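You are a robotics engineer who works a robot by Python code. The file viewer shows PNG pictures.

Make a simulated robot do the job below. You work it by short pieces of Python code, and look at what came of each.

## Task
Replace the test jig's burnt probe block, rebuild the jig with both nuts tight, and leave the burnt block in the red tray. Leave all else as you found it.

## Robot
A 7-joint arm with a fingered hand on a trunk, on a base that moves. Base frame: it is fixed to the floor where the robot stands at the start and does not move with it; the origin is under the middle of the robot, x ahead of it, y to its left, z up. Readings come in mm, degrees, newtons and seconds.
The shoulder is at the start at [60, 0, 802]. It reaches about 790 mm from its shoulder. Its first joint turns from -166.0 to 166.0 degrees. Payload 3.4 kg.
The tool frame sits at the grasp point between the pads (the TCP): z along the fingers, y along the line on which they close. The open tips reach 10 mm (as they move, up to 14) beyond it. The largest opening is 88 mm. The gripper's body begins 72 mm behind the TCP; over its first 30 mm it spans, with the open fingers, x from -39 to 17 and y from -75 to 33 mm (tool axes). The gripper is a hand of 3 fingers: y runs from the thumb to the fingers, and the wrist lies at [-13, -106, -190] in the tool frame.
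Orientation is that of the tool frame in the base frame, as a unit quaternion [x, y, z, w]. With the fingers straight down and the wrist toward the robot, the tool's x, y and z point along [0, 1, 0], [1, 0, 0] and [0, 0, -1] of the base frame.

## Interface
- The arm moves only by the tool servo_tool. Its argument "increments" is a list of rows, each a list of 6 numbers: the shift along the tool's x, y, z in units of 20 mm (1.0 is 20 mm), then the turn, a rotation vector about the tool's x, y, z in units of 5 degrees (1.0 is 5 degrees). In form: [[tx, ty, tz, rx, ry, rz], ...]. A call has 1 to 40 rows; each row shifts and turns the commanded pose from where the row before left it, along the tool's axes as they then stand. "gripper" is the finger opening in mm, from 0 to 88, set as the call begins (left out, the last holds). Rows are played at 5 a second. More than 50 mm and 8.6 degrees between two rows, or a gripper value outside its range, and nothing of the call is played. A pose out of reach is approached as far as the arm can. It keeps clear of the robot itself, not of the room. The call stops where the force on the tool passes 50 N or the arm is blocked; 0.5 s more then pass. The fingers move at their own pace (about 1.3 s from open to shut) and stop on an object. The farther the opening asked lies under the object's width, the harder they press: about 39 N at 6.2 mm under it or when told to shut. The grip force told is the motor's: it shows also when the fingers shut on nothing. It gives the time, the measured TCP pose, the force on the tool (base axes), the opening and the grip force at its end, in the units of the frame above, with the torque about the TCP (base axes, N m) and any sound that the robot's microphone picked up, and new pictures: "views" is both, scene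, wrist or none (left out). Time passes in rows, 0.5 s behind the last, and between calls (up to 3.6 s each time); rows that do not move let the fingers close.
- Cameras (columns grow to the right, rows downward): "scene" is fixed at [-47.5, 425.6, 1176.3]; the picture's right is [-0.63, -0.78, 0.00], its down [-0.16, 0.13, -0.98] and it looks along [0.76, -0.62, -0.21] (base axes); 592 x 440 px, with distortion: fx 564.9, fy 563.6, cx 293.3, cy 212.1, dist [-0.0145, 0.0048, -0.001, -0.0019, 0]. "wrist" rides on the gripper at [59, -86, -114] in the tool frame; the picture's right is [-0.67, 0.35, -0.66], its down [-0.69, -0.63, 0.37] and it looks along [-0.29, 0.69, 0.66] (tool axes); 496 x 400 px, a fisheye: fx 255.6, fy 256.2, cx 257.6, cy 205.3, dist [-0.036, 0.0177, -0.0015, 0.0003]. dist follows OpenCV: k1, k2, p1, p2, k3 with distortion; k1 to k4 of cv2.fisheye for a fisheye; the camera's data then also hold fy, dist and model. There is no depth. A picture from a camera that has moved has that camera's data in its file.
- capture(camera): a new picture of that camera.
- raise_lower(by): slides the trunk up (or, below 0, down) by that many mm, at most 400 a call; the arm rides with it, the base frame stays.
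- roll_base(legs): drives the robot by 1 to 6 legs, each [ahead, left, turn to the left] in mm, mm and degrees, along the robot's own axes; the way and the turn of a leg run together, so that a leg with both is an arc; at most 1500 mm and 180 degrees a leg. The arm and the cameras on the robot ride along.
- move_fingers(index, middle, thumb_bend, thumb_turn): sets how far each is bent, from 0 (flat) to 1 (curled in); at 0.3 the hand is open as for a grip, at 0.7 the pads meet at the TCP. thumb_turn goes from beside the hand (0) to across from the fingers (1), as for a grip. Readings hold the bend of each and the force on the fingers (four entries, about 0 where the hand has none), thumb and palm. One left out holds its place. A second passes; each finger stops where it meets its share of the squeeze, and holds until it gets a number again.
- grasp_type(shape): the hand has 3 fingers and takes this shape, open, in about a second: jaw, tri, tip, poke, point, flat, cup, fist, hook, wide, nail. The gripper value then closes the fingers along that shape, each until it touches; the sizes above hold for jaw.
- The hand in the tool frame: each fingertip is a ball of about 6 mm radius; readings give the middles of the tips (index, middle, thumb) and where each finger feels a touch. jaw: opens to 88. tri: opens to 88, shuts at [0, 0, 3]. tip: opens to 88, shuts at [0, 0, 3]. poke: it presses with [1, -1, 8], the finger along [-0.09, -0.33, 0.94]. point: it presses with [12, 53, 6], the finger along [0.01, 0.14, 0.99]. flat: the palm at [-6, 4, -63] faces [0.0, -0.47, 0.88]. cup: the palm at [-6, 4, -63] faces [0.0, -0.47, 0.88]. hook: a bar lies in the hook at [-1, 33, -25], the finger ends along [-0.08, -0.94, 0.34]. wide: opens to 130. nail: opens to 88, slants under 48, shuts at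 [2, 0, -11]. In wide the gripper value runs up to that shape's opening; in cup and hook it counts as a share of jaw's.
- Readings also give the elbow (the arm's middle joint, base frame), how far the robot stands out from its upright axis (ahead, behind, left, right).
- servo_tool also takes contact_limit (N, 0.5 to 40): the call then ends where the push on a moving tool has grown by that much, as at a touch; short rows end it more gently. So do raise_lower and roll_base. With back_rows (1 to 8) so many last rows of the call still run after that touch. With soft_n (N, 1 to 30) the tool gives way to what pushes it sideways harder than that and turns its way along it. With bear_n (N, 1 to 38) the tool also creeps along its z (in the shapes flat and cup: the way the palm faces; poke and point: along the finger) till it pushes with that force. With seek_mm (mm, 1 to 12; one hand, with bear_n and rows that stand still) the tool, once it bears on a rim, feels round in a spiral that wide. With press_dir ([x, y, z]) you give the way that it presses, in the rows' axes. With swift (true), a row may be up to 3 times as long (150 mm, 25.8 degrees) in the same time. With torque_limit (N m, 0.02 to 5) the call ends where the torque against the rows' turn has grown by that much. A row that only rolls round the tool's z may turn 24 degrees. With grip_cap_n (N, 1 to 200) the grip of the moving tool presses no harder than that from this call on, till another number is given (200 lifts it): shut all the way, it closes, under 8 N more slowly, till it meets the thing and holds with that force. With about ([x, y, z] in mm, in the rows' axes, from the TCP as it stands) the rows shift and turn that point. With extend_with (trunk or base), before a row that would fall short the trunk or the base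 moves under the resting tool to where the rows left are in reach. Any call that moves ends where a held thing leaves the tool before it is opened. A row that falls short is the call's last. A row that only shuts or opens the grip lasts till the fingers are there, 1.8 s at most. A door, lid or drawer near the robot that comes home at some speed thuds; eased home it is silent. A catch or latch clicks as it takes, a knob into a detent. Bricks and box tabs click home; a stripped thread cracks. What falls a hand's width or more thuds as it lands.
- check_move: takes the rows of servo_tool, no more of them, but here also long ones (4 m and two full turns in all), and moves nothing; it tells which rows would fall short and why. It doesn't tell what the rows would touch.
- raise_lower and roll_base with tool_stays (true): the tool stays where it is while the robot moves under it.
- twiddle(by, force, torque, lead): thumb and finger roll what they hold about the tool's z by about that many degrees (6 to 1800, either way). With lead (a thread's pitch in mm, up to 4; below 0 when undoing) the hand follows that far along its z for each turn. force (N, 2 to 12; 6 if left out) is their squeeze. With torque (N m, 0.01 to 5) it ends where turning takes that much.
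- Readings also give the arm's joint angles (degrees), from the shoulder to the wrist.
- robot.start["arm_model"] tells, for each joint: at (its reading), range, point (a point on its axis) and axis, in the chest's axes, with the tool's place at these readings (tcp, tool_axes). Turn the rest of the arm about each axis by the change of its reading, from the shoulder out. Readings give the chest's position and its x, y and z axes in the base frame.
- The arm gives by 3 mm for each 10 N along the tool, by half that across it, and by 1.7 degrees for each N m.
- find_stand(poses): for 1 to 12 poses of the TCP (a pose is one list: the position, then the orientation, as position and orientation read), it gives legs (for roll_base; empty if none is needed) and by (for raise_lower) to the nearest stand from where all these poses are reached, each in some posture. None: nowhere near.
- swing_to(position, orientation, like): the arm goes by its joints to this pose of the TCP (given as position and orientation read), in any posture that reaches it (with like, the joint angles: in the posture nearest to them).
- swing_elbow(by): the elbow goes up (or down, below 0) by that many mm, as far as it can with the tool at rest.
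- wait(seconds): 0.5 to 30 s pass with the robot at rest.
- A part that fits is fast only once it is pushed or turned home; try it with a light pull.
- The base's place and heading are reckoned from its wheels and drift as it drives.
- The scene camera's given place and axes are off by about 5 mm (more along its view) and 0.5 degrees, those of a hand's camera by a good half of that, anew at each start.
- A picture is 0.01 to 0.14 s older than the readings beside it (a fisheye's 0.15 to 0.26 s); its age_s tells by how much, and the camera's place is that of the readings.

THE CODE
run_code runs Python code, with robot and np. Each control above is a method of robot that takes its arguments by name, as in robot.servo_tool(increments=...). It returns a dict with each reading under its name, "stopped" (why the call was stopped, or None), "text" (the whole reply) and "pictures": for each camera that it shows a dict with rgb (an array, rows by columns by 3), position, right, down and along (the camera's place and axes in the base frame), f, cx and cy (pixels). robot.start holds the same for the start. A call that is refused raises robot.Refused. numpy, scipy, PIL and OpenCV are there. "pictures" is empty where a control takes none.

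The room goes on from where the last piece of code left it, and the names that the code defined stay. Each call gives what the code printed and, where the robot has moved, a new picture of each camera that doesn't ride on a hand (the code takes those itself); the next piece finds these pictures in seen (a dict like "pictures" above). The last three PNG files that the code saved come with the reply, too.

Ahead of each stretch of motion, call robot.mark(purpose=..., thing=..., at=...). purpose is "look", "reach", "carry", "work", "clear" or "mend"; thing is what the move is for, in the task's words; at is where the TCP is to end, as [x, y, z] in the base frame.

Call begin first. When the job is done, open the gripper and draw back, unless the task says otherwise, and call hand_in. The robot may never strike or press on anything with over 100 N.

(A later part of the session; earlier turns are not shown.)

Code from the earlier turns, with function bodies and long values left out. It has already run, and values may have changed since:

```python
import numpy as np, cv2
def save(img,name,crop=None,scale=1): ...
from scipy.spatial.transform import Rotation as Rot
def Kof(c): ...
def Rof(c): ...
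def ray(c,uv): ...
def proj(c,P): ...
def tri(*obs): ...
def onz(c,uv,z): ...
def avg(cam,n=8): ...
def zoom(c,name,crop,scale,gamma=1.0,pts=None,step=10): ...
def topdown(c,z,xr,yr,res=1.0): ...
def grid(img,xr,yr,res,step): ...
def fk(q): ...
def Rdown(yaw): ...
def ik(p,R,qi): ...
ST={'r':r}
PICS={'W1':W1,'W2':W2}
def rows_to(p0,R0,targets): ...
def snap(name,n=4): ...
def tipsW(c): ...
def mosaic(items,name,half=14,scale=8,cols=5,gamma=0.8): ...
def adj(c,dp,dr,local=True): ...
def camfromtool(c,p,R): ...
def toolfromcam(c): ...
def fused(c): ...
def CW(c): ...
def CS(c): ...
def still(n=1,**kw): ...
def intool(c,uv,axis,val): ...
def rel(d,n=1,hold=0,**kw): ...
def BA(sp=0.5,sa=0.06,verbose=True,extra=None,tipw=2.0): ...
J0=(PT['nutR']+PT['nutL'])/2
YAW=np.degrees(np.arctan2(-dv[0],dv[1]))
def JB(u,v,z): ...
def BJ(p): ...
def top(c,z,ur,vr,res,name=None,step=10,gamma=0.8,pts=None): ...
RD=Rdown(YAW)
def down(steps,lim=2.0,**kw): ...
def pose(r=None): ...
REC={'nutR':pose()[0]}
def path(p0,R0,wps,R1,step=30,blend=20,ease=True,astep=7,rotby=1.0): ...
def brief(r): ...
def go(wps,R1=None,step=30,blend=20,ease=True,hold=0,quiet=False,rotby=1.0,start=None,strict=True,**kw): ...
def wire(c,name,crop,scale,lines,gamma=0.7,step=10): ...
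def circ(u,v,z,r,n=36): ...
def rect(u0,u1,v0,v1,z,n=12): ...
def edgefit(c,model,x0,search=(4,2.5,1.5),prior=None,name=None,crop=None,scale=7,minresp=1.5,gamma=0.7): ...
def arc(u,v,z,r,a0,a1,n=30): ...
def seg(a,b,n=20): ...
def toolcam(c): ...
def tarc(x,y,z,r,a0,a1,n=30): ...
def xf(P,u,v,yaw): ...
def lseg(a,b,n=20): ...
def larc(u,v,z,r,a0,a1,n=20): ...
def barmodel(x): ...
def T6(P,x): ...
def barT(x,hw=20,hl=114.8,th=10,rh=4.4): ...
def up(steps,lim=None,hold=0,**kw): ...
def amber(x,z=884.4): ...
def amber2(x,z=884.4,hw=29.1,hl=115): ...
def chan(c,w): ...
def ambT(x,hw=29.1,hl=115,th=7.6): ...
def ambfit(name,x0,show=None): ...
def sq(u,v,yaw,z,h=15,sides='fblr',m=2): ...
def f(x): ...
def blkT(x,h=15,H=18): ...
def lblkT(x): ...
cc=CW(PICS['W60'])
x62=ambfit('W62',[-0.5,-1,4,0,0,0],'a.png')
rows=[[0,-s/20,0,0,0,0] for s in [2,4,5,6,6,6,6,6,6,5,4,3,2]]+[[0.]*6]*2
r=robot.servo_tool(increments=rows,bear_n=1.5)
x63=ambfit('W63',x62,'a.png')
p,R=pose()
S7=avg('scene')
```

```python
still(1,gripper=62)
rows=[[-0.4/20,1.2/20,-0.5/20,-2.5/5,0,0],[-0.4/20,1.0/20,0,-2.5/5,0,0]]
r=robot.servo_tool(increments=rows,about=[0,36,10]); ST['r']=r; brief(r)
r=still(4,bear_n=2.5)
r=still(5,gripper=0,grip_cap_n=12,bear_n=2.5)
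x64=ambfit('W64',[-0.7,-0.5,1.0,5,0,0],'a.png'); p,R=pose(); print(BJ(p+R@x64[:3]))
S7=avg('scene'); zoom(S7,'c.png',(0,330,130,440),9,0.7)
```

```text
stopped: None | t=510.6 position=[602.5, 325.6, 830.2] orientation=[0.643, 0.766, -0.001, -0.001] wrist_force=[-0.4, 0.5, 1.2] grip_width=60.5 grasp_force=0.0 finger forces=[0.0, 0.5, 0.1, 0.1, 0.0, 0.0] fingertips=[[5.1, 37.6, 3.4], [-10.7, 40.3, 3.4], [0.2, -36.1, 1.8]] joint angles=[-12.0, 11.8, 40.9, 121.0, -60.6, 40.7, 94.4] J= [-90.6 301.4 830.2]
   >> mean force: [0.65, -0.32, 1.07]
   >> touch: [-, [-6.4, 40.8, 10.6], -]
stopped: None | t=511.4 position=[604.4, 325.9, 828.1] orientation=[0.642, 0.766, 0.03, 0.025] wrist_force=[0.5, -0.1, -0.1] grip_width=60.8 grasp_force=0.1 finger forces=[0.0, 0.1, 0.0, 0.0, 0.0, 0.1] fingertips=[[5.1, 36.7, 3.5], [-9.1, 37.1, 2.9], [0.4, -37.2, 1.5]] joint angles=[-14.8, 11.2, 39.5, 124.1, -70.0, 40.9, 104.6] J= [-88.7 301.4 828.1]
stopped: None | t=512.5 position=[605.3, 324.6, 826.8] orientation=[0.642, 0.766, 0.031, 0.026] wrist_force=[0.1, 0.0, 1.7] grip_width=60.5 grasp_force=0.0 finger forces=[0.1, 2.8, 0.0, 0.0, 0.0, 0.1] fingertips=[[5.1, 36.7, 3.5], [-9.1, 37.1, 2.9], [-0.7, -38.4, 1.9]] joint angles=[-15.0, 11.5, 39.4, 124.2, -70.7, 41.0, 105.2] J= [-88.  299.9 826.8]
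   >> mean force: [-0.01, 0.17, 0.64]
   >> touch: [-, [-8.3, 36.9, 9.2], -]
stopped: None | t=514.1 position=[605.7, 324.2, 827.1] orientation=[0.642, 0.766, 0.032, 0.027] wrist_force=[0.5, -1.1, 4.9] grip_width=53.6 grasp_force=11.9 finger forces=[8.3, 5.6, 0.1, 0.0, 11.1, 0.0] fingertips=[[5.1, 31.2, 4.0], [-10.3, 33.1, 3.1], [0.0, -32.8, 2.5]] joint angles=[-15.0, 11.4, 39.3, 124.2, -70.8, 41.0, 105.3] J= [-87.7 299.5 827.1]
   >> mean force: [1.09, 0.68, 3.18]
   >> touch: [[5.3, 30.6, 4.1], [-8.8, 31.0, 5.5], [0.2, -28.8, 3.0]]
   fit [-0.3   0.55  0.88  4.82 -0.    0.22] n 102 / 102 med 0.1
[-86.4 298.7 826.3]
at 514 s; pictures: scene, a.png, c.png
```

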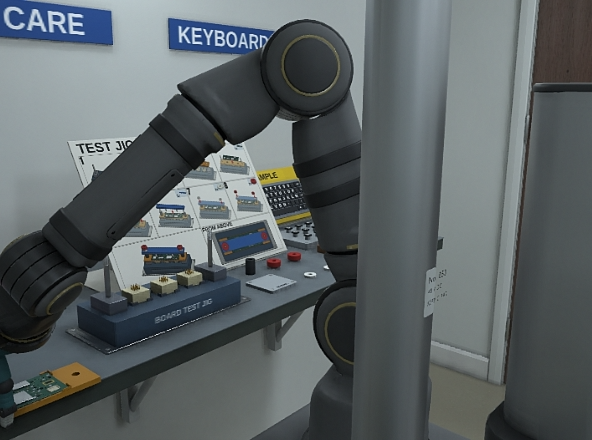

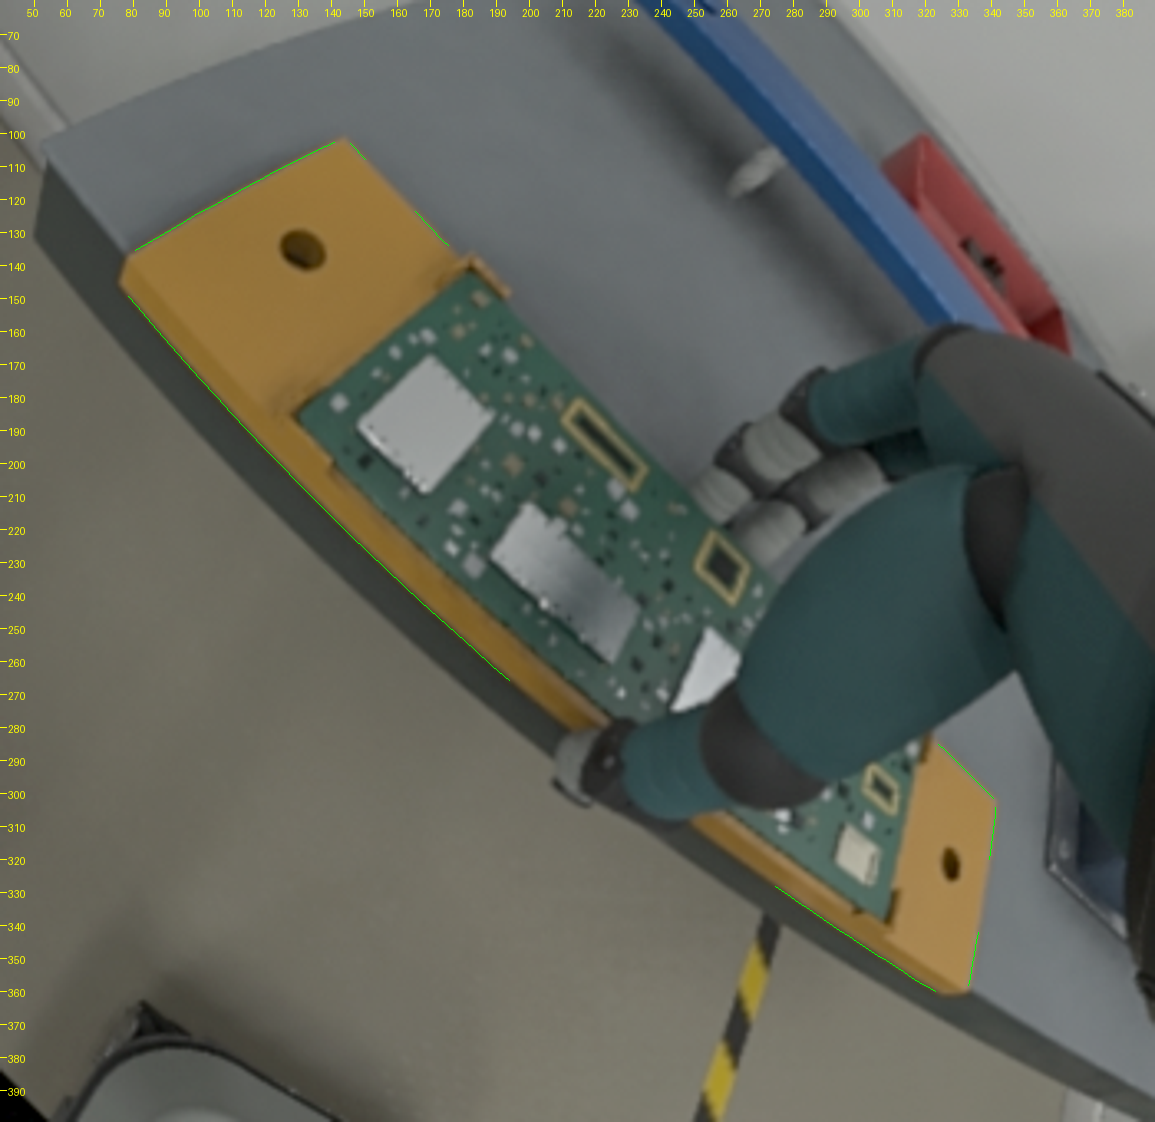

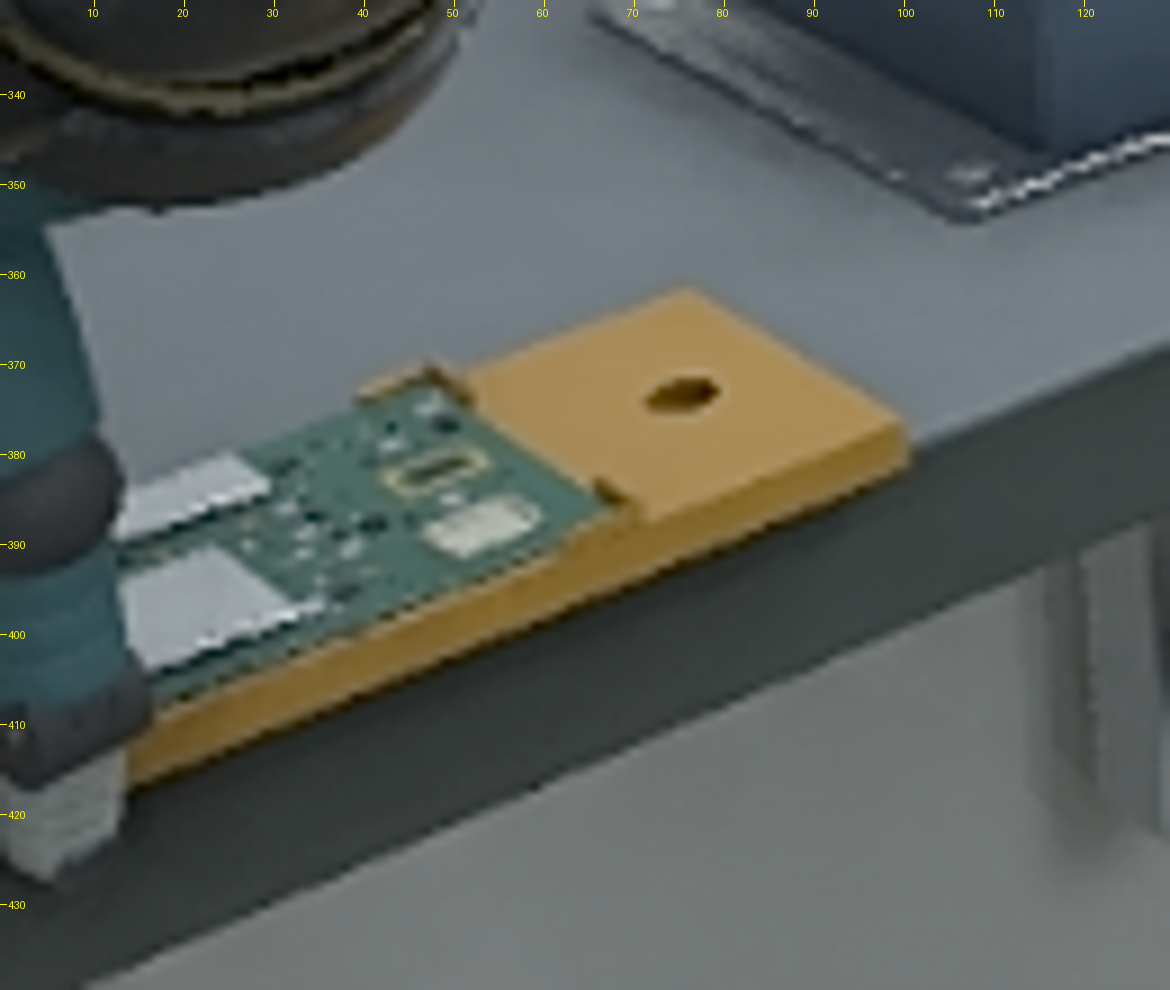

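```python
import inspect
brief(ST['r'])
c=snap('c65')
zoom(c,'w65.png',(0,0,496,400),2,0.8)
s=avg('scene')
zoom(s,'s65.png',(0,0,592,440),2,0.8)
```

```text
stopped: None | t=514.1 position=[605.7, 324.2, 827.1] orientation=[0.642, 0.766, 0.032, 0.027] wrist_force=[0.5, -1.1, 4.9] grip_width=53.6 grasp_force=11.9 finger forces=[8.3, 5.6, 0.1, 0.0, 11.1, 0.0] fingertips=[[5.1, 31.2, 4.0], [-10.3, 33.1, 3.1], [0.0, -32.8, 2.5]] joint angles=[-15.0, 11.4, 39.3, 124.2, -70.8, 41.0, 105.3] J= [-87.7 299.5 827.1]
   >> mean force: [1.09, 0.68, 3.18]
   >> touch: [[5.3, 30.6, 4.1], [-8.8, 31.0, 5.5], [0.2, -28.8, 3.0]]
at 514 s; pictures: w65.png, s65.png
```

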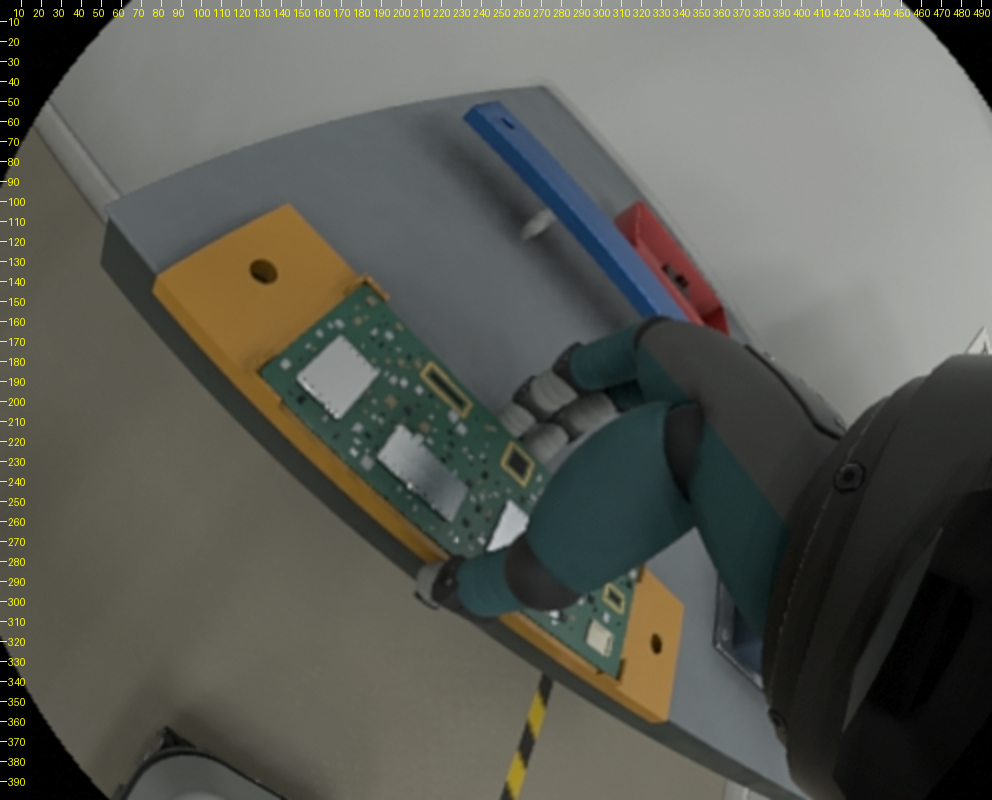

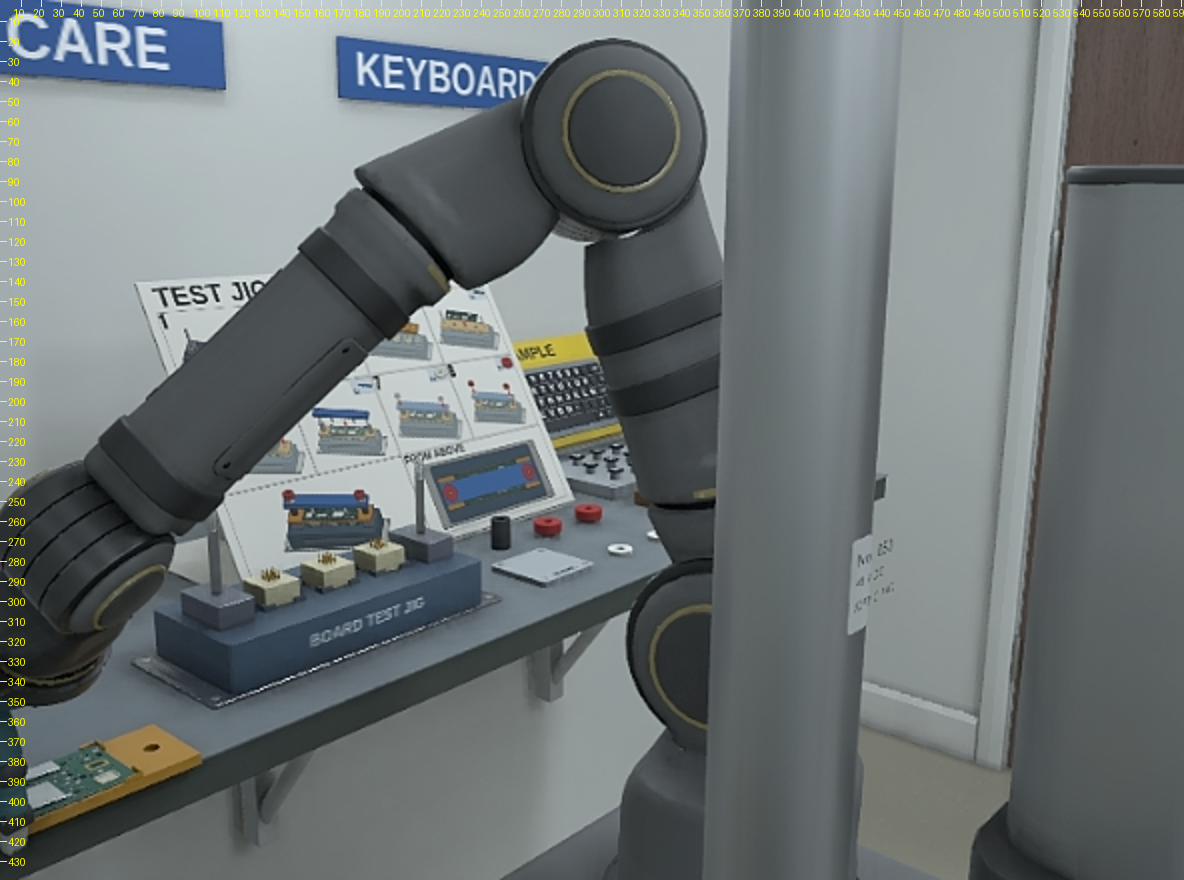

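```python
print(REC)
x65=ambfit('W65',x64,show='w65.png')
p,R=pose(); print(BJ(p), np.degrees(Rot.from_matrix(RD.T@R).as_rotvec()).round(2))
```

```text
{'nutR': array([ 835.07133266, -244.81137571,  832.34664664]), 'nutL': array([ 846.94280213, -309.03437948,  831.63891155]), 'washR': array([ 746.98888593, -265.52361064,  815.52896902]), 'washL': array([ 757.75499755, -326.74284951,  817.05275119]), 'bar': array([774.71581477, 354.90840684, 853.31277993]), 'spL': array([874.64131037, 168.73522418, 848.01995375]), 'spR': array([ 832.36732946, -183.34868127,  845.00857704]), 'amber': array([670.0988095 , 335.25247254, 830.33077382])}
   fit [-0.38  0.57  0.86  4.85  0.04  0.18] n 102 / 102 med 0.09
[-87.1 299.  827.1] [-4.81 -0.01 -0.01]
at 514 s; pictures: w65.png
```

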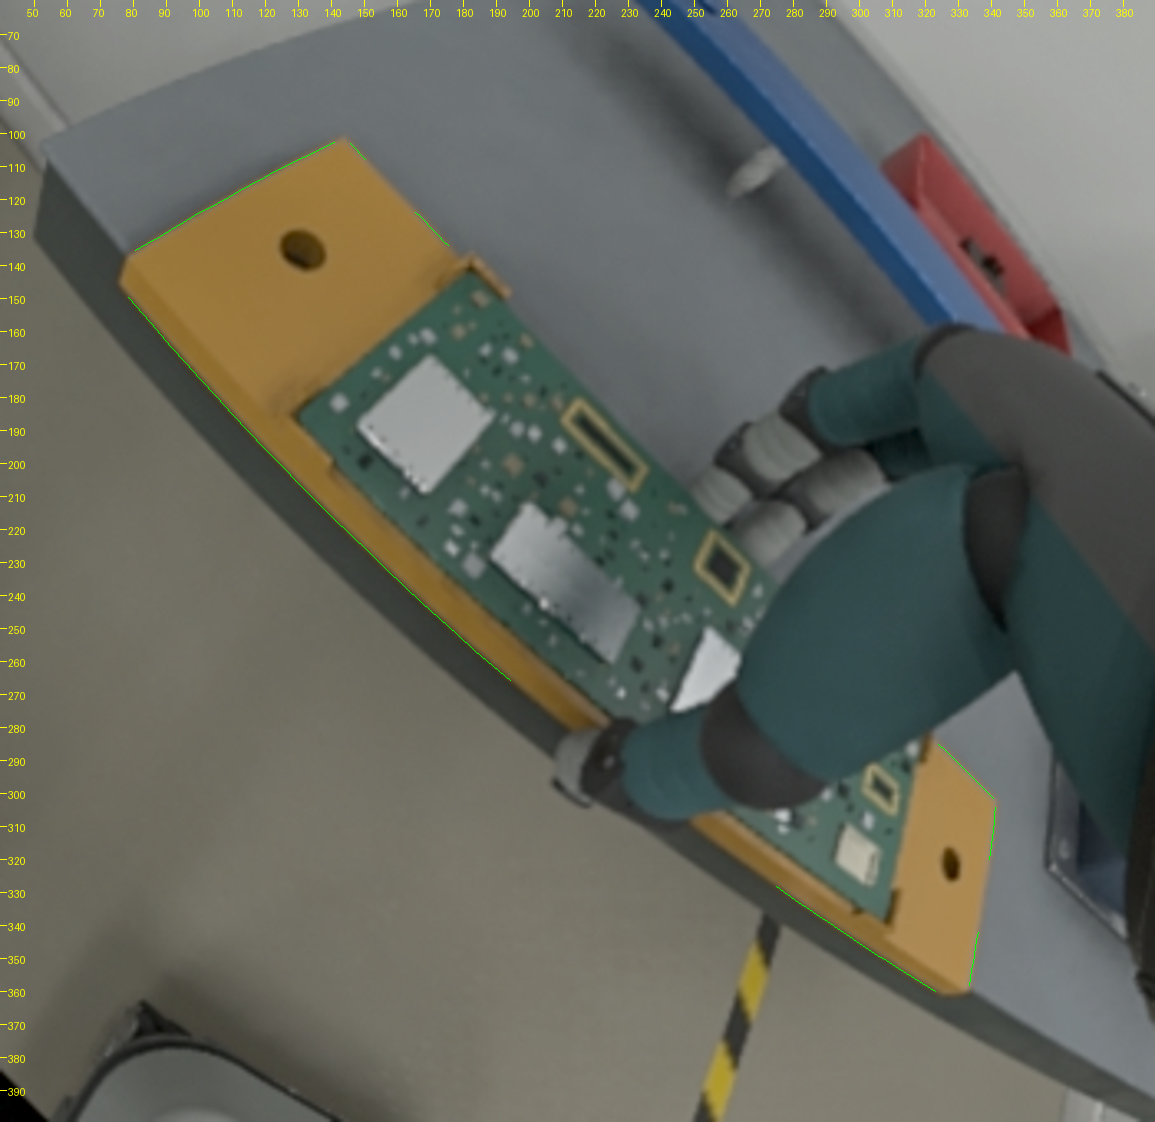

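```python
p,R=pose(); RA=R.copy()
tgt=JB(-82,299,834)
robot.mark(purpose='carry',thing='amber plate with the board',at=JB(0,0,886).tolist())
rows=rows_to(p,R,[(p+[0,0,1.5],R),(p+[0,0,3.5],R),((p+[0,0,5.5])*0.6+0.4*np.r_[tgt[:2],p[2]+5.5],R),(tgt,R)])+[[0.]*6]*3
r=robot.servo_tool(increments=rows); ST['r']=r; brief(r)
x66=ambfit('W66',x65,show='w66.png')
p,R=pose(); print(BJ(p), np.degrees(Rot.from_matrix(RD.T@R).as_rotvec()).round(2))
```

```text
stopped: None | t=515.6 position=[610.6, 325.4, 832.4] orientation=[0.642, 0.766, 0.031, 0.026] wrist_force=[0.2, 0.3, -1.4] grip_width=53.0 grasp_force=12.1 finger forces=[7.6, 3.9, 0.0, 0.1, 11.3, 0.1] fingertips=[[5.1, 31.2, 4.0], [-10.3, 33.1, 3.1], [0.4, -32.4, 1.8]] joint angles=[-14.3, 11.2, 39.3, 123.0, -68.9, 40.9, 102.6] J= [-82.6 299.8 832.4]
   >> mean force: [0.16, 0.01, -1.4]
   >> touch: [[4.2, 29.3, 3.7], [-10.1, 28.4, 3.1], [-0.7, -28.6, 3.7]]
   fit [-0.36  0.37  1.12  4.79 -1.22  0.06] n 102 / 102 med 0.1
[-82.3 299.3 833. ] [-4.65  0.01  0.  ]
at 516 s; pictures: scene, w66.png
```

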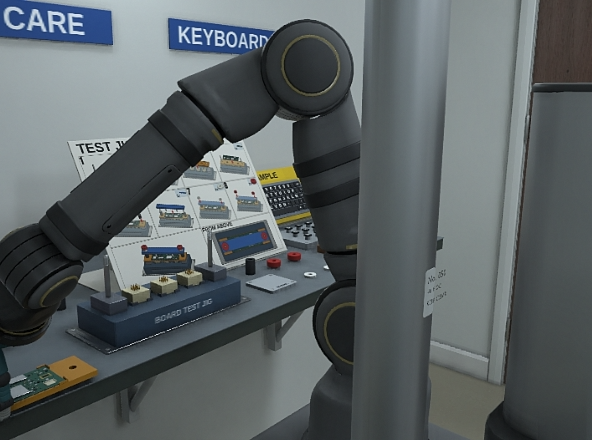

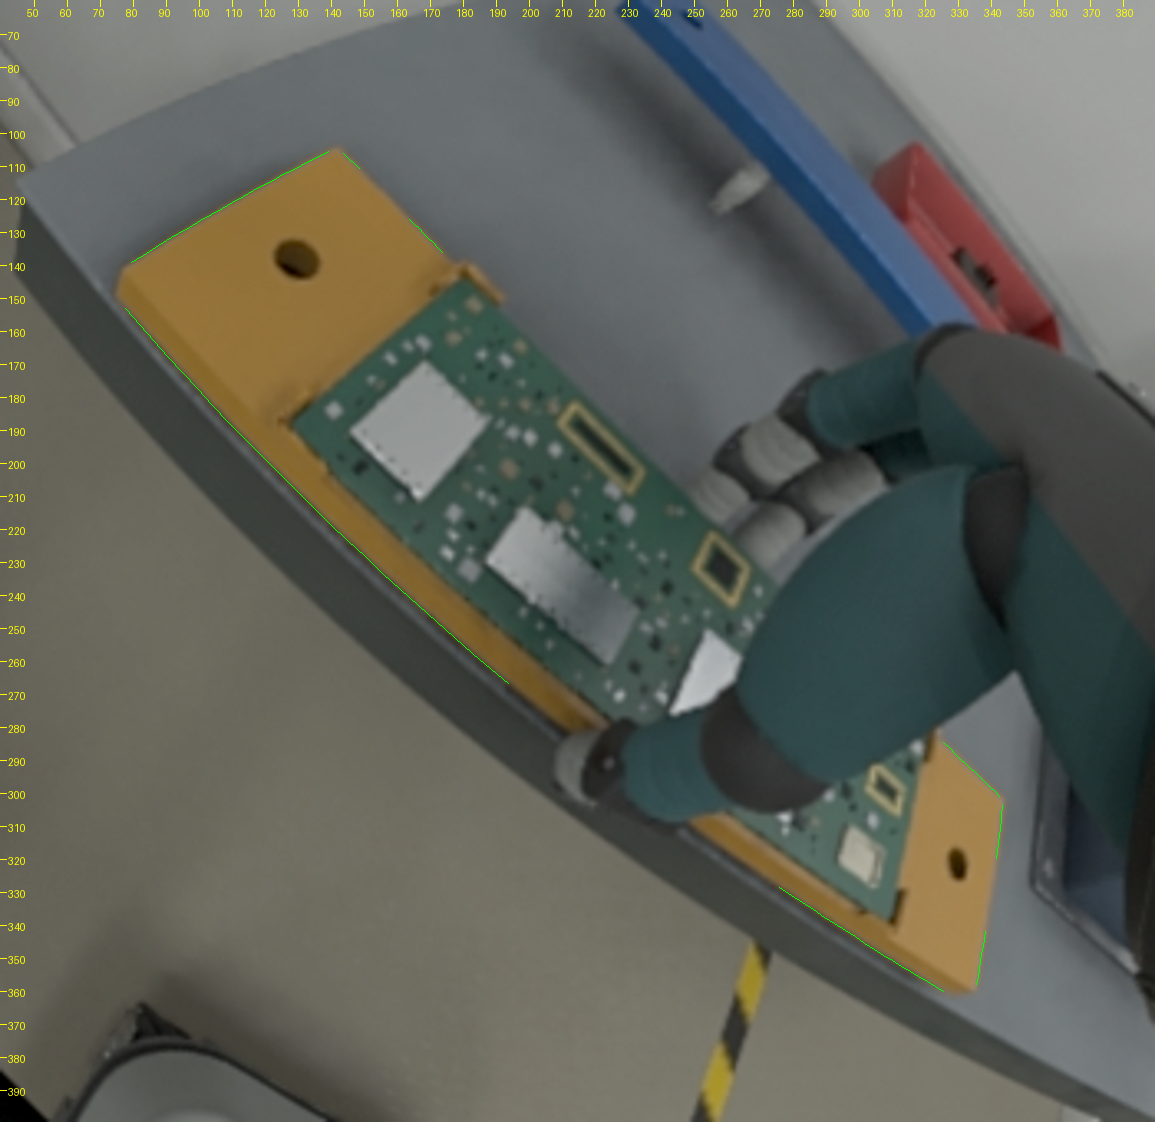

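```python
r=go([JB(-45,292,848)],RA,step=12,hold=4)
x67=ambfit('W67',x66,show='w67.png')
```

```text
stopped: None | t=518.0 position=[647.7, 323.8, 848.2] orientation=[0.642, 0.766, 0.031, 0.026] wrist_force=[0.0, 0.7, -1.3] grip_width=53.3 grasp_force=11.5 finger forces=[7.6, 3.5, 0.1, 0.0, 11.1, 0.0] fingertips=[[4.4, 31.8, 3.8], [-9.8, 32.2, 3.1], [1.2, -34.3, 2.5]] joint angles=[-11.2, 12.9, 37.5, 117.6, -66.3, 39.4, 94.1] J= [-46.4 291.7 848.2]
   >> mean force: [-0.04, 0.2, -1.3]
   >> touch: [[5.1, 28.4, 2.6], [-10.7, 27.6, 2.8], [2.4, -30.6, 3.0]]
   err [-0.6 -0.6  0.3] ang [-0.02  0.19  0.01] J [-45.7 291.5 848.3]
   fit [-0.1  -0.22  0.84  4.34 -1.16  1.4 ] n 102 / 102 med 0.1
at 518 s; pictures: scene, w67.png
```

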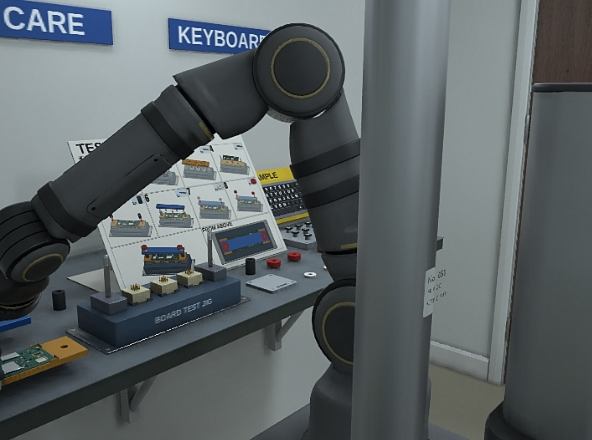

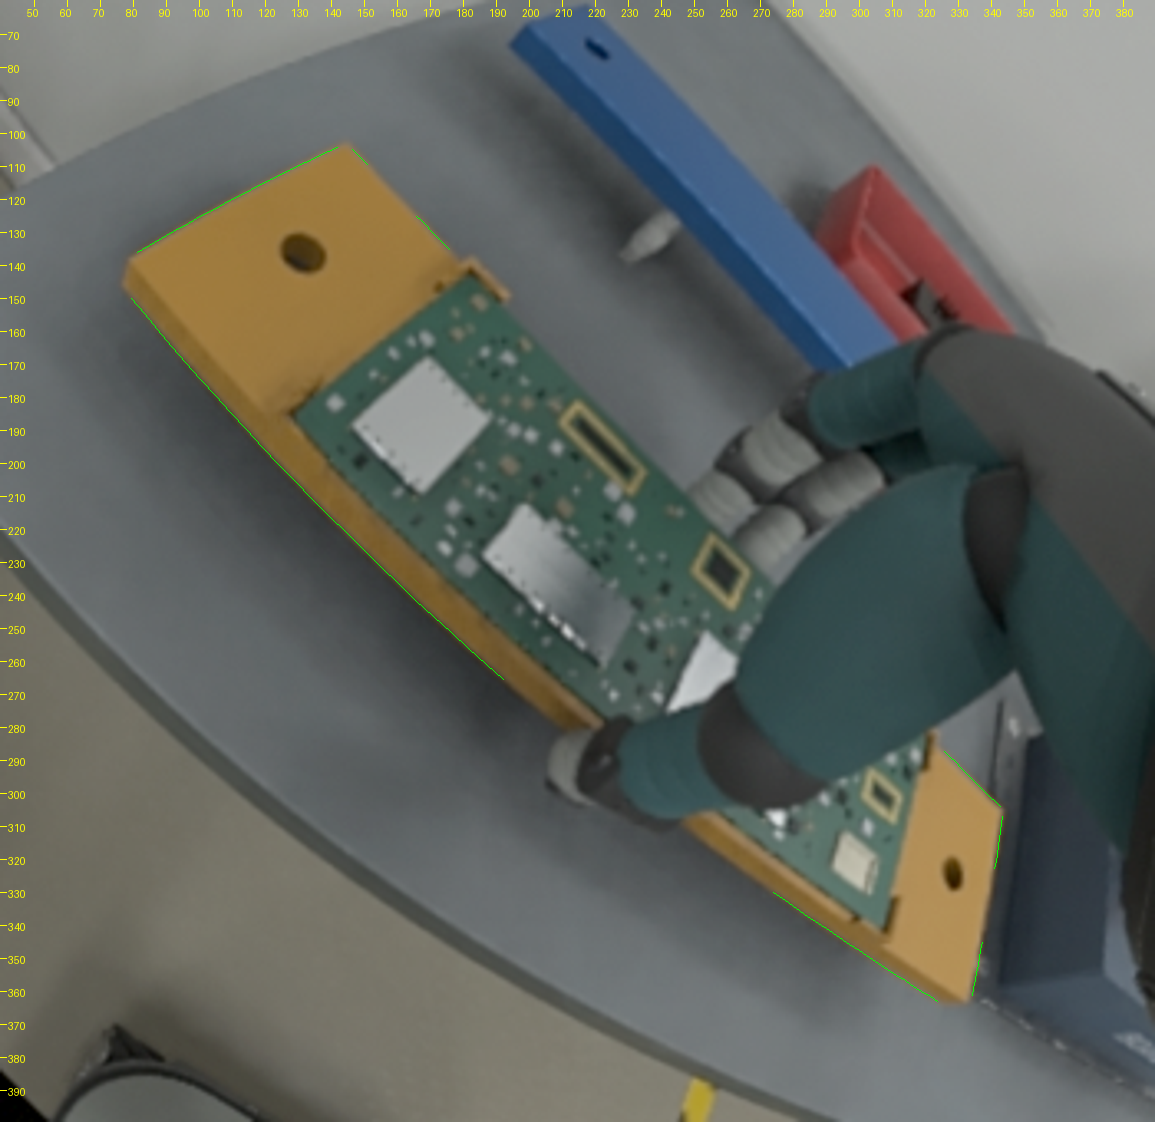

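```python
r=robot.wait(seconds=2); ST['r']=r; brief(r)
x68=ambfit('W68',x67,show='w68.png')
```

```text
stopped: None | t=520.0 position=[647.7, 323.8, 848.2] orientation=[0.642, 0.766, 0.031, 0.026] wrist_force=[-0.8, 0.9, -0.7] grip_width=53.0 grasp_force=12.0 finger forces=[8.2, 3.4, 0.0, 0.0, 11.6, 0.1] fingertips=[[4.4, 31.8, 3.8], [-9.1, 32.8, 2.7], [1.0, -33.1, 3.6]] joint angles=[-11.2, 12.9, 37.5, 117.6, -66.3, 39.4, 94.2] J= [-46.4 291.7 848.2]
   >> mean force: [0.19, -0.14, -1.5]
   >> touch: [[4.3, 28.5, 3.2], [-8.9, 28.9, 2.3], [1.2, -28.8, 3.0]]
   fit [-0.46 -0.02  0.98  4.7   0.59  0.54] n 102 / 102 med 0.1
at 520 s; pictures: scene, w68.png
```

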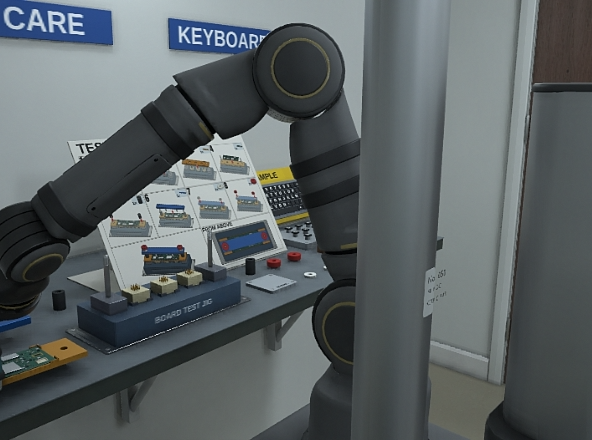

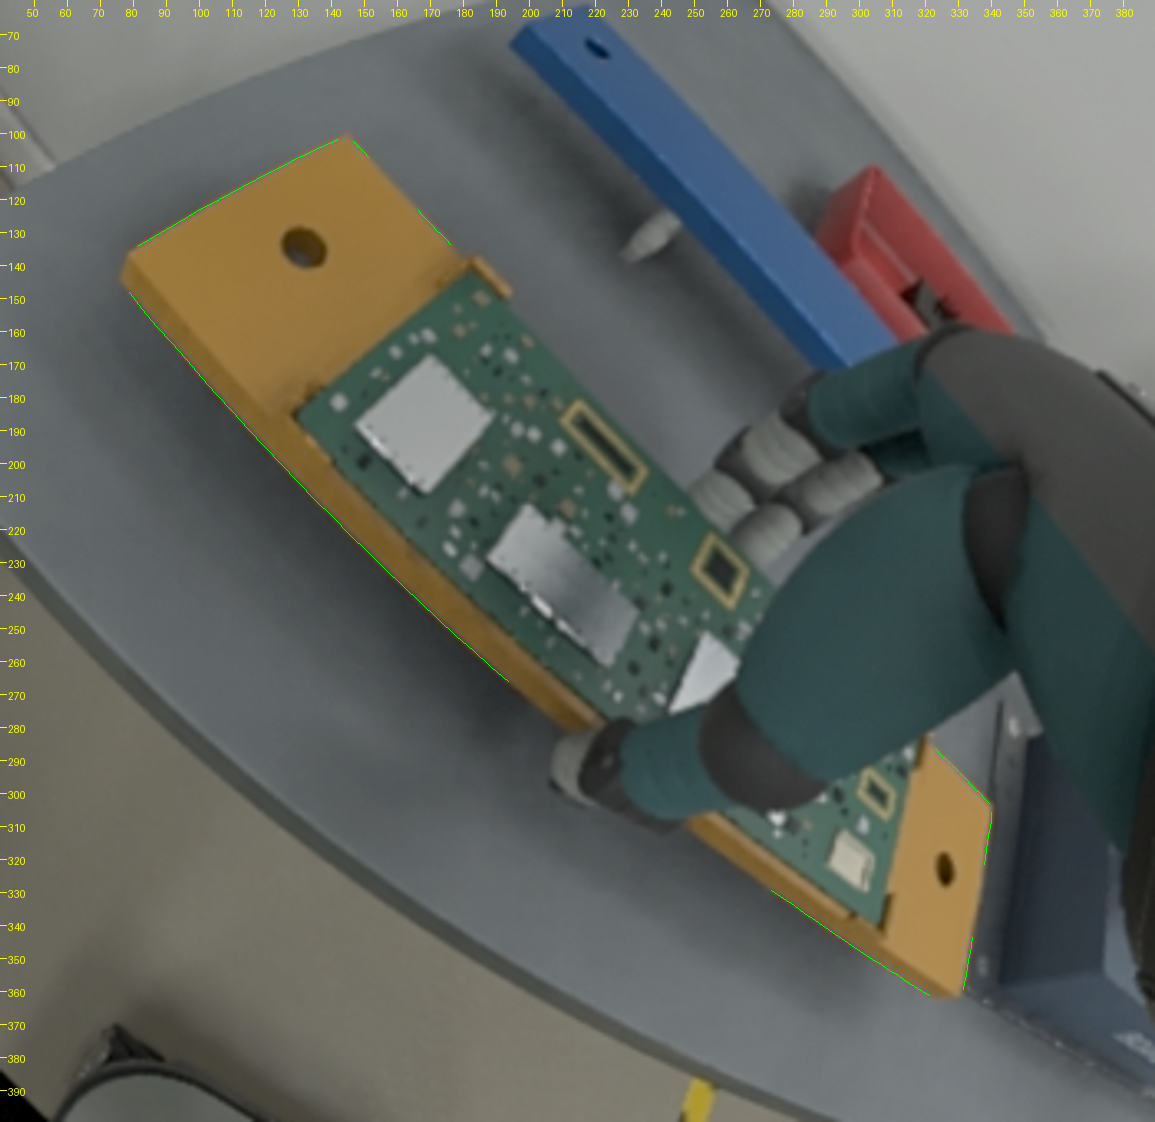

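```python
r=go([JB(-25,280,980),JB(0,0,980),JB(0,0.5,962)],RA,step=22,blend=35,hold=5)
x69=ambfit('W69',x68,show=None)
c=PICS['W69']; zoom(c,'w69.png',(0,0,496,400),2.2,0.7)
s=avg('scene'); PICS['S69']=s; zoom(s,'s69.png',(60,200,280,350),5,0.8)
```

```text
stopped: None | t=525.5 position=[743.0, 45.8, 959.4] orientation=[0.642, 0.766, 0.032, 0.031] wrist_force=[-1.2, -0.9, -1.7] grip_width=52.4 grasp_force=11.9 finger forces=[7.8, 3.8, 0.0, 0.0, 11.8, 0.0] fingertips=[[4.4, 31.8, 3.8], [-10.3, 32.2, 3.6], [1.0, -33.1, 3.6]] joint angles=[0.9, -10.4, -6.1, 118.7, 8.5, 30.4, -14.2] J= [ -1.    1.4 959.4]
   >> mean force: [0.01, 0.1, -1.81]
   >> touch: [[5.0, 29.7, 3.3], [-9.9, 28.8, 3.2], [1.0, -29.3, 2.8]]
   err [-0.5  0.1 -2. ] ang [-0.29 -0.34  0.02] J [-5.0e-01  7.0e-01  9.6e+02]
   fit [ 0.18  0.5   1.58  4.36 -0.07  0.37] n 85 / 102 med 0.15
at 526 s; pictures: scene, w69.png, s69.png
```

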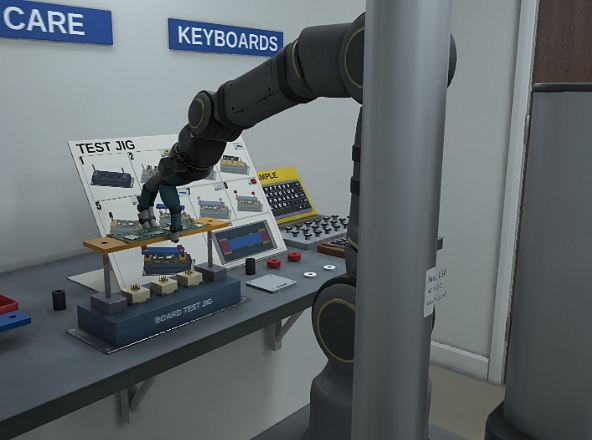

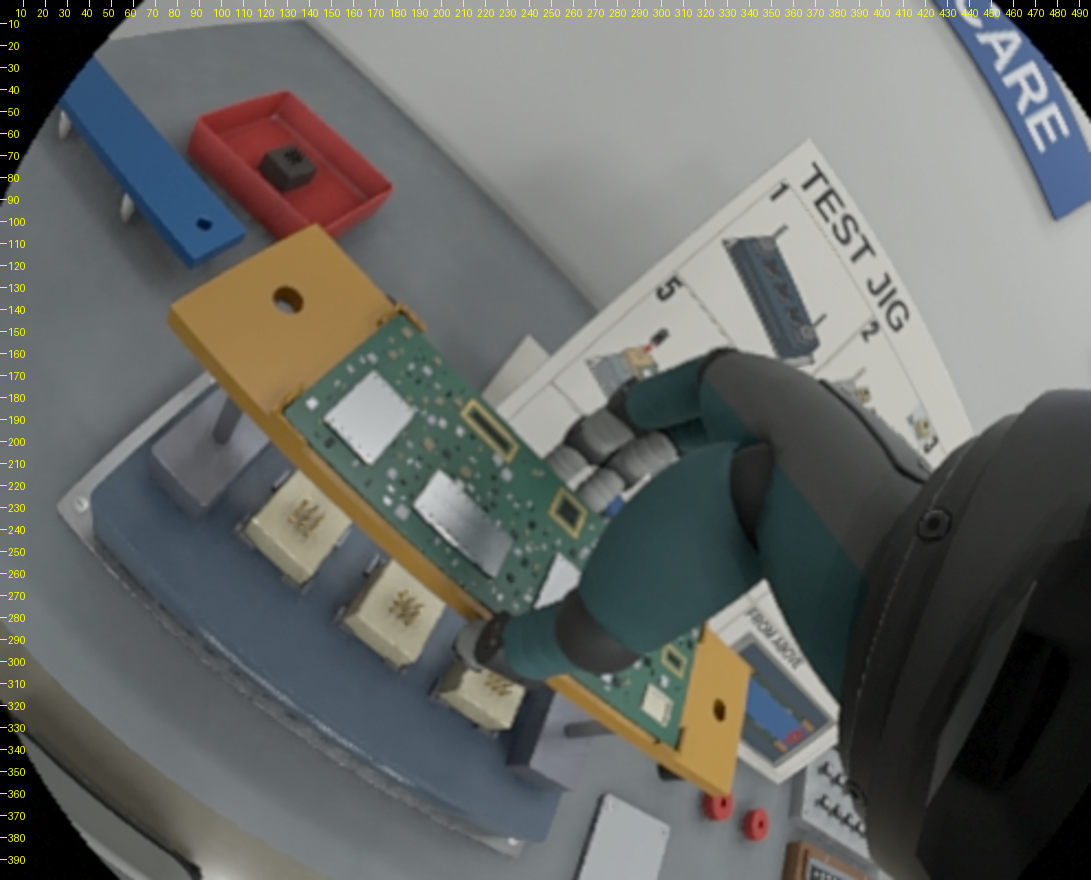

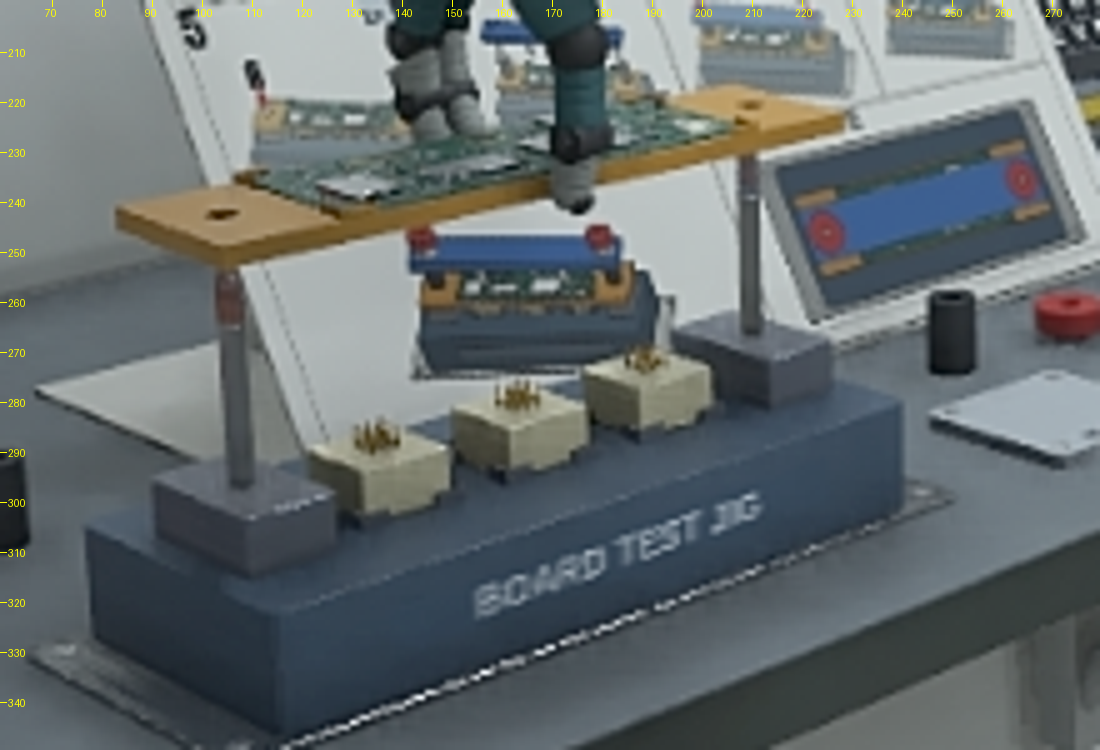

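```python
def ambT2(x,hw=29.1,hl=115,th=7.0):
    return [T6(P,x) for P in [lseg((113,hw,0),(108,hw,0),4),lseg((92,hw,0),(82,hw,0),8),lseg((-84,hw,0),(-113,hw,0),12),lseg((112,-hw,th),(20,-hw,th),24),lseg((-50,-hw,th),(-112,-hw,th),18),lseg((hl,-27,0),(hl,26,0),20),lseg((-hl,-27,0),(-hl,-12,0),8),lseg((-hl,10,0),(-hl,27,0),8)]]
def studlines(c,u,v,z0,z1,r=3.2,foot=None):
    P=JB(u,v,0); d=P[:2]-np.array(c['position'])[:2]; d/=np.linalg.norm(d); n=np.array([-d[1],d[0]])
    L=[lseg(np.r_[P[:2]+s*r*n,z0],np.r_[P[:2]+s*r*n,z1],14) for s in (1,-1)]
    if foot:
        a0=np.arctan2(-d[1],-d[0]); a=a0+np.radians(np.linspace(-70,70,12)); L.append(np.c_[P[0]+r*np.cos(a),P[1]+r*np.sin(a),np.full(12,foot)])
    return L
c=PICS['W69']; cw=CW(c); p,R=fused(c)
def toJ(c,P): 
    p,R=fused(c); Q=np.atleast_2d(P)@R.T+p
    cc,ss=np.cos(np.radians(YAW)),np.sin(np.radians(YAW)); d=Q[:,:2]-J0[:2]
    return np.c_[cc*d[:,0]+ss*d[:,1],-ss*d[:,0]+cc*d[:,1],Q[:,2]].round(2)
print('holes by outline',toJ(c,T6(np.array([[98,0,0],[-98,0,0.]]),x69)))
zt=toJ(c,T6(np.array([[98,0,0],[-98,0,0.]]),x69))[:,2]
hL=edgefit(cw,lambda x:[arc(x[0],x[1],zt[0],x[2],0,360)],[0,98.5,4.2],name='h69L.png')
hR=edgefit(cw,lambda x:[arc(x[0],x[1],zt[1],x[2],0,360)],[0,-97.5,4.2])
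sL=edgefit(cw,lambda x:studlines(cw,x[0],x[1],881,897,x[2],878.4),[0,98,3.2],name='f69L.png')
sR=edgefit(cw,lambda x:studlines(cw,x[0],x[1],881,905,x[2],878.4),[0,-98,3.2],name='f69R.png')
```

```text
holes by outline [[ 7.7000e-01  9.8860e+01  9.5779e+02]
 [-4.3000e-01 -9.7140e+01  9.5920e+02]]
   fit [ 0.39 98.42  4.53] n 30 / 30 med 0.09
   fit [ -1.05 -97.02   4.17] n 30 / 30 med 0.07
   fit [1.000e-02 9.743e+01 3.750e+00] n 40 / 40 med 0.01
   fit [  0.56 -97.19   3.71] n 37 / 40 med 0.1
at 526 s; pictures: h69L.png, f69L.png, f69R.png
```

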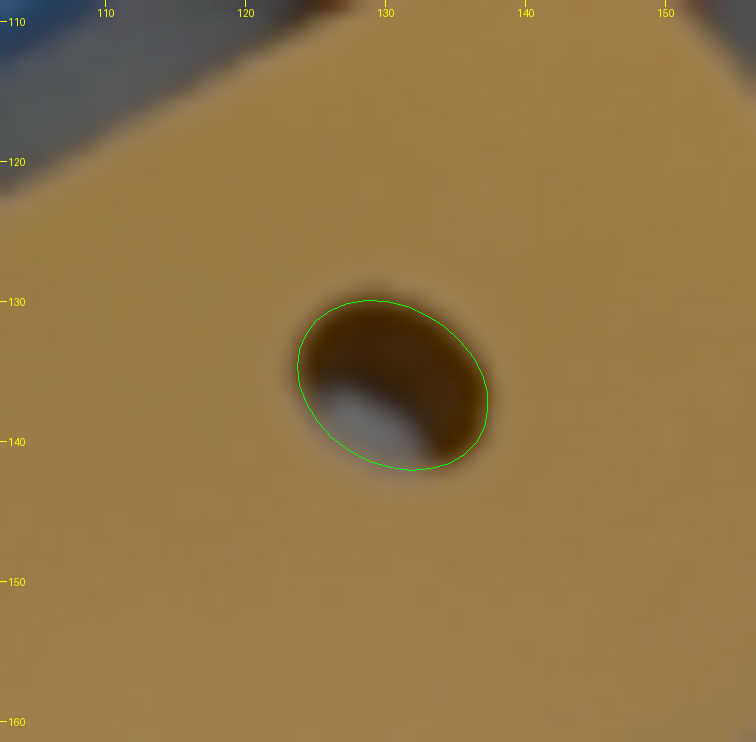

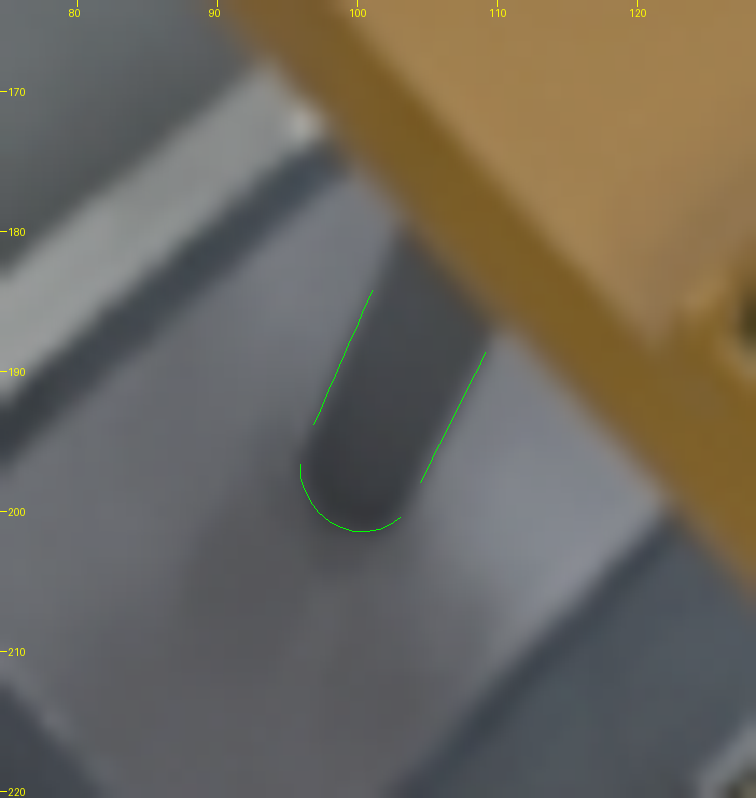

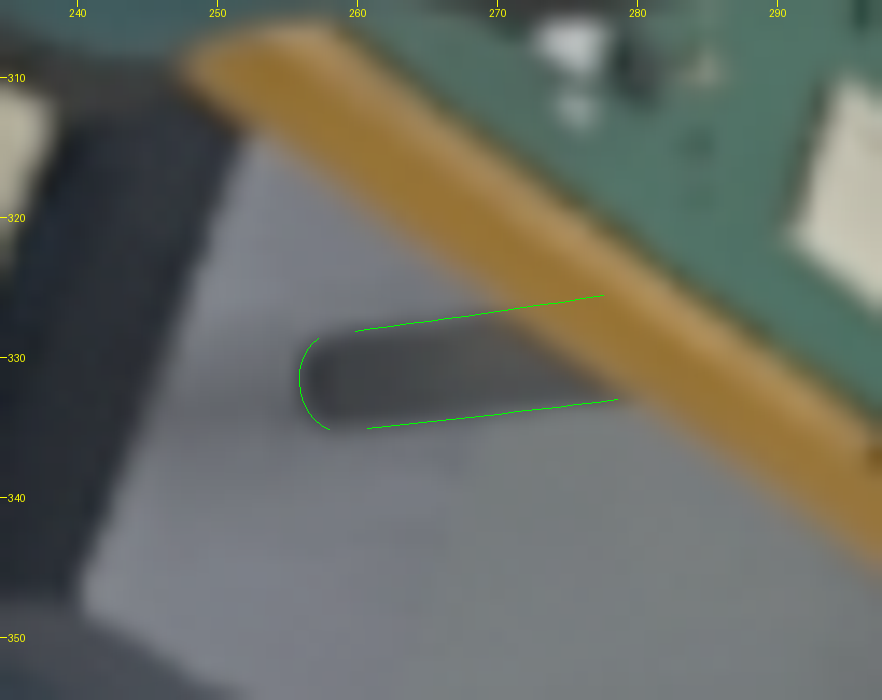

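```python
def dmove(du=0,dv=0,dz=0,yaw=0,ru=0,rv=0,n=2,hold=3,**kw):
    """small move given in J axes (mm, deg about z,u,v), relative to where the tool stands"""
    p,R=pose(); U=JB(1,0,0)-JB(0,0,0); V=JB(0,1,0)-JB(0,0,0); Z=np.array([0,0,1.])
    d=du*U+dv*V+dz*Z; w=np.radians(yaw*Z+ru*U+rv*V)
    T=[(p+d*k/n,Rot.from_rotvec(w*k/n).as_matrix()@R) for k in range(1,n+1)]
    r=robot.servo_tool(increments=rows_to(p,R,T)+[[0.]*6]*hold,**kw); ST['r']=r; brief(r); return r
np.set_printoptions(suppress=True)
dmove(0.7,-0.7,-5,yaw=0.5,n=3,hold=5)
def ambmeas(name,x0,zs=(897,905)):
    x=ambfit(name,x0); c=PICS[name]; cw=CW(c)
    H=toJ(c,T6(np.array([[98,0,0],[-98,0,0.]]),x)); print('holes by outline',H)
    hL=edgefit(cw,lambda x:[arc(x[0],x[1],H[0,2],x[2],0,360)],[H[0,0],H[0,1],4.3],search=(2,1.5,1))
    hR=edgefit(cw,lambda x:[arc(x[0],x[1],H[1,2],x[2],0,360)],[H[1,0],H[1,1],4.3],search=(2,1.5,1))
    sL=edgefit(cw,lambda x:studlines(cw,x[0],x[1],881,zs[0],x[2],877.7),[0,98,3.7],search=(2.5,1.5,1))
    sR=edgefit(cw,lambda x:studlines(cw,x[0],x[1],881,zs[1],x[2],877.7),[0,-98,3.7],search=(2.5,1.5,1))
    print('hole-stud L',((hL[:2]+H[0,:2])/2-sL[:2]).round(2),'R',((hR[:2]+H[1,:2])/2-sR[:2]).round(2))
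    return x
x70=ambmeas('W70',x69,(892,893))
s=avg('scene'); PICS['S70']=s; zoom(s,'s70.png',(75,205,235,305),7,0.8)
```

```text
stopped: None | t=527.4 position=[744.3, 46.0, 955.4] orientation=[0.638, 0.768, 0.032, 0.031] wrist_force=[0.8, 0.6, -1.3] grip_width=52.4 grasp_force=11.3 finger forces=[7.9, 3.9, 0.0, 0.0, 11.8, 0.1] fingertips=[[4.4, 31.8, 3.8], [-10.3, 32.2, 3.6], [1.0, -33.1, 3.6]] joint angles=[0.5, -9.9, -6.6, 119.0, 9.4, 29.6, -15.6] J= [  0.4   1.4 955.4]
   >> mean force: [-0.05, 0.36, -1.7]
   >> touch: [[5.5, 29.3, 3.1], [-10.6, 28.9, 2.5], [1.2, -28.7, 3.0]]
   fit [-0.22  0.35  1.32  4.94  0.48  0.98] n 90 / 102 med 0.22
holes by outline [[  2.24  98.77 954.59]
 [  0.61 -97.23 954.07]]
   fit [ 1.68 98.62  4.49] n 30 / 30 med 0.08
   fit [  0.44 -97.18   4.2 ] n 30 / 30 med 0.1
   fit [ 0.51 97.87  3.77] n 40 / 40 med 0.01
   fit [  0.85 -97.36   3.75] n 40 / 40 med 0.1
hole-stud L [1.45 0.82] R [-0.33  0.15]
at 527 s; pictures: scene, s70.png
```

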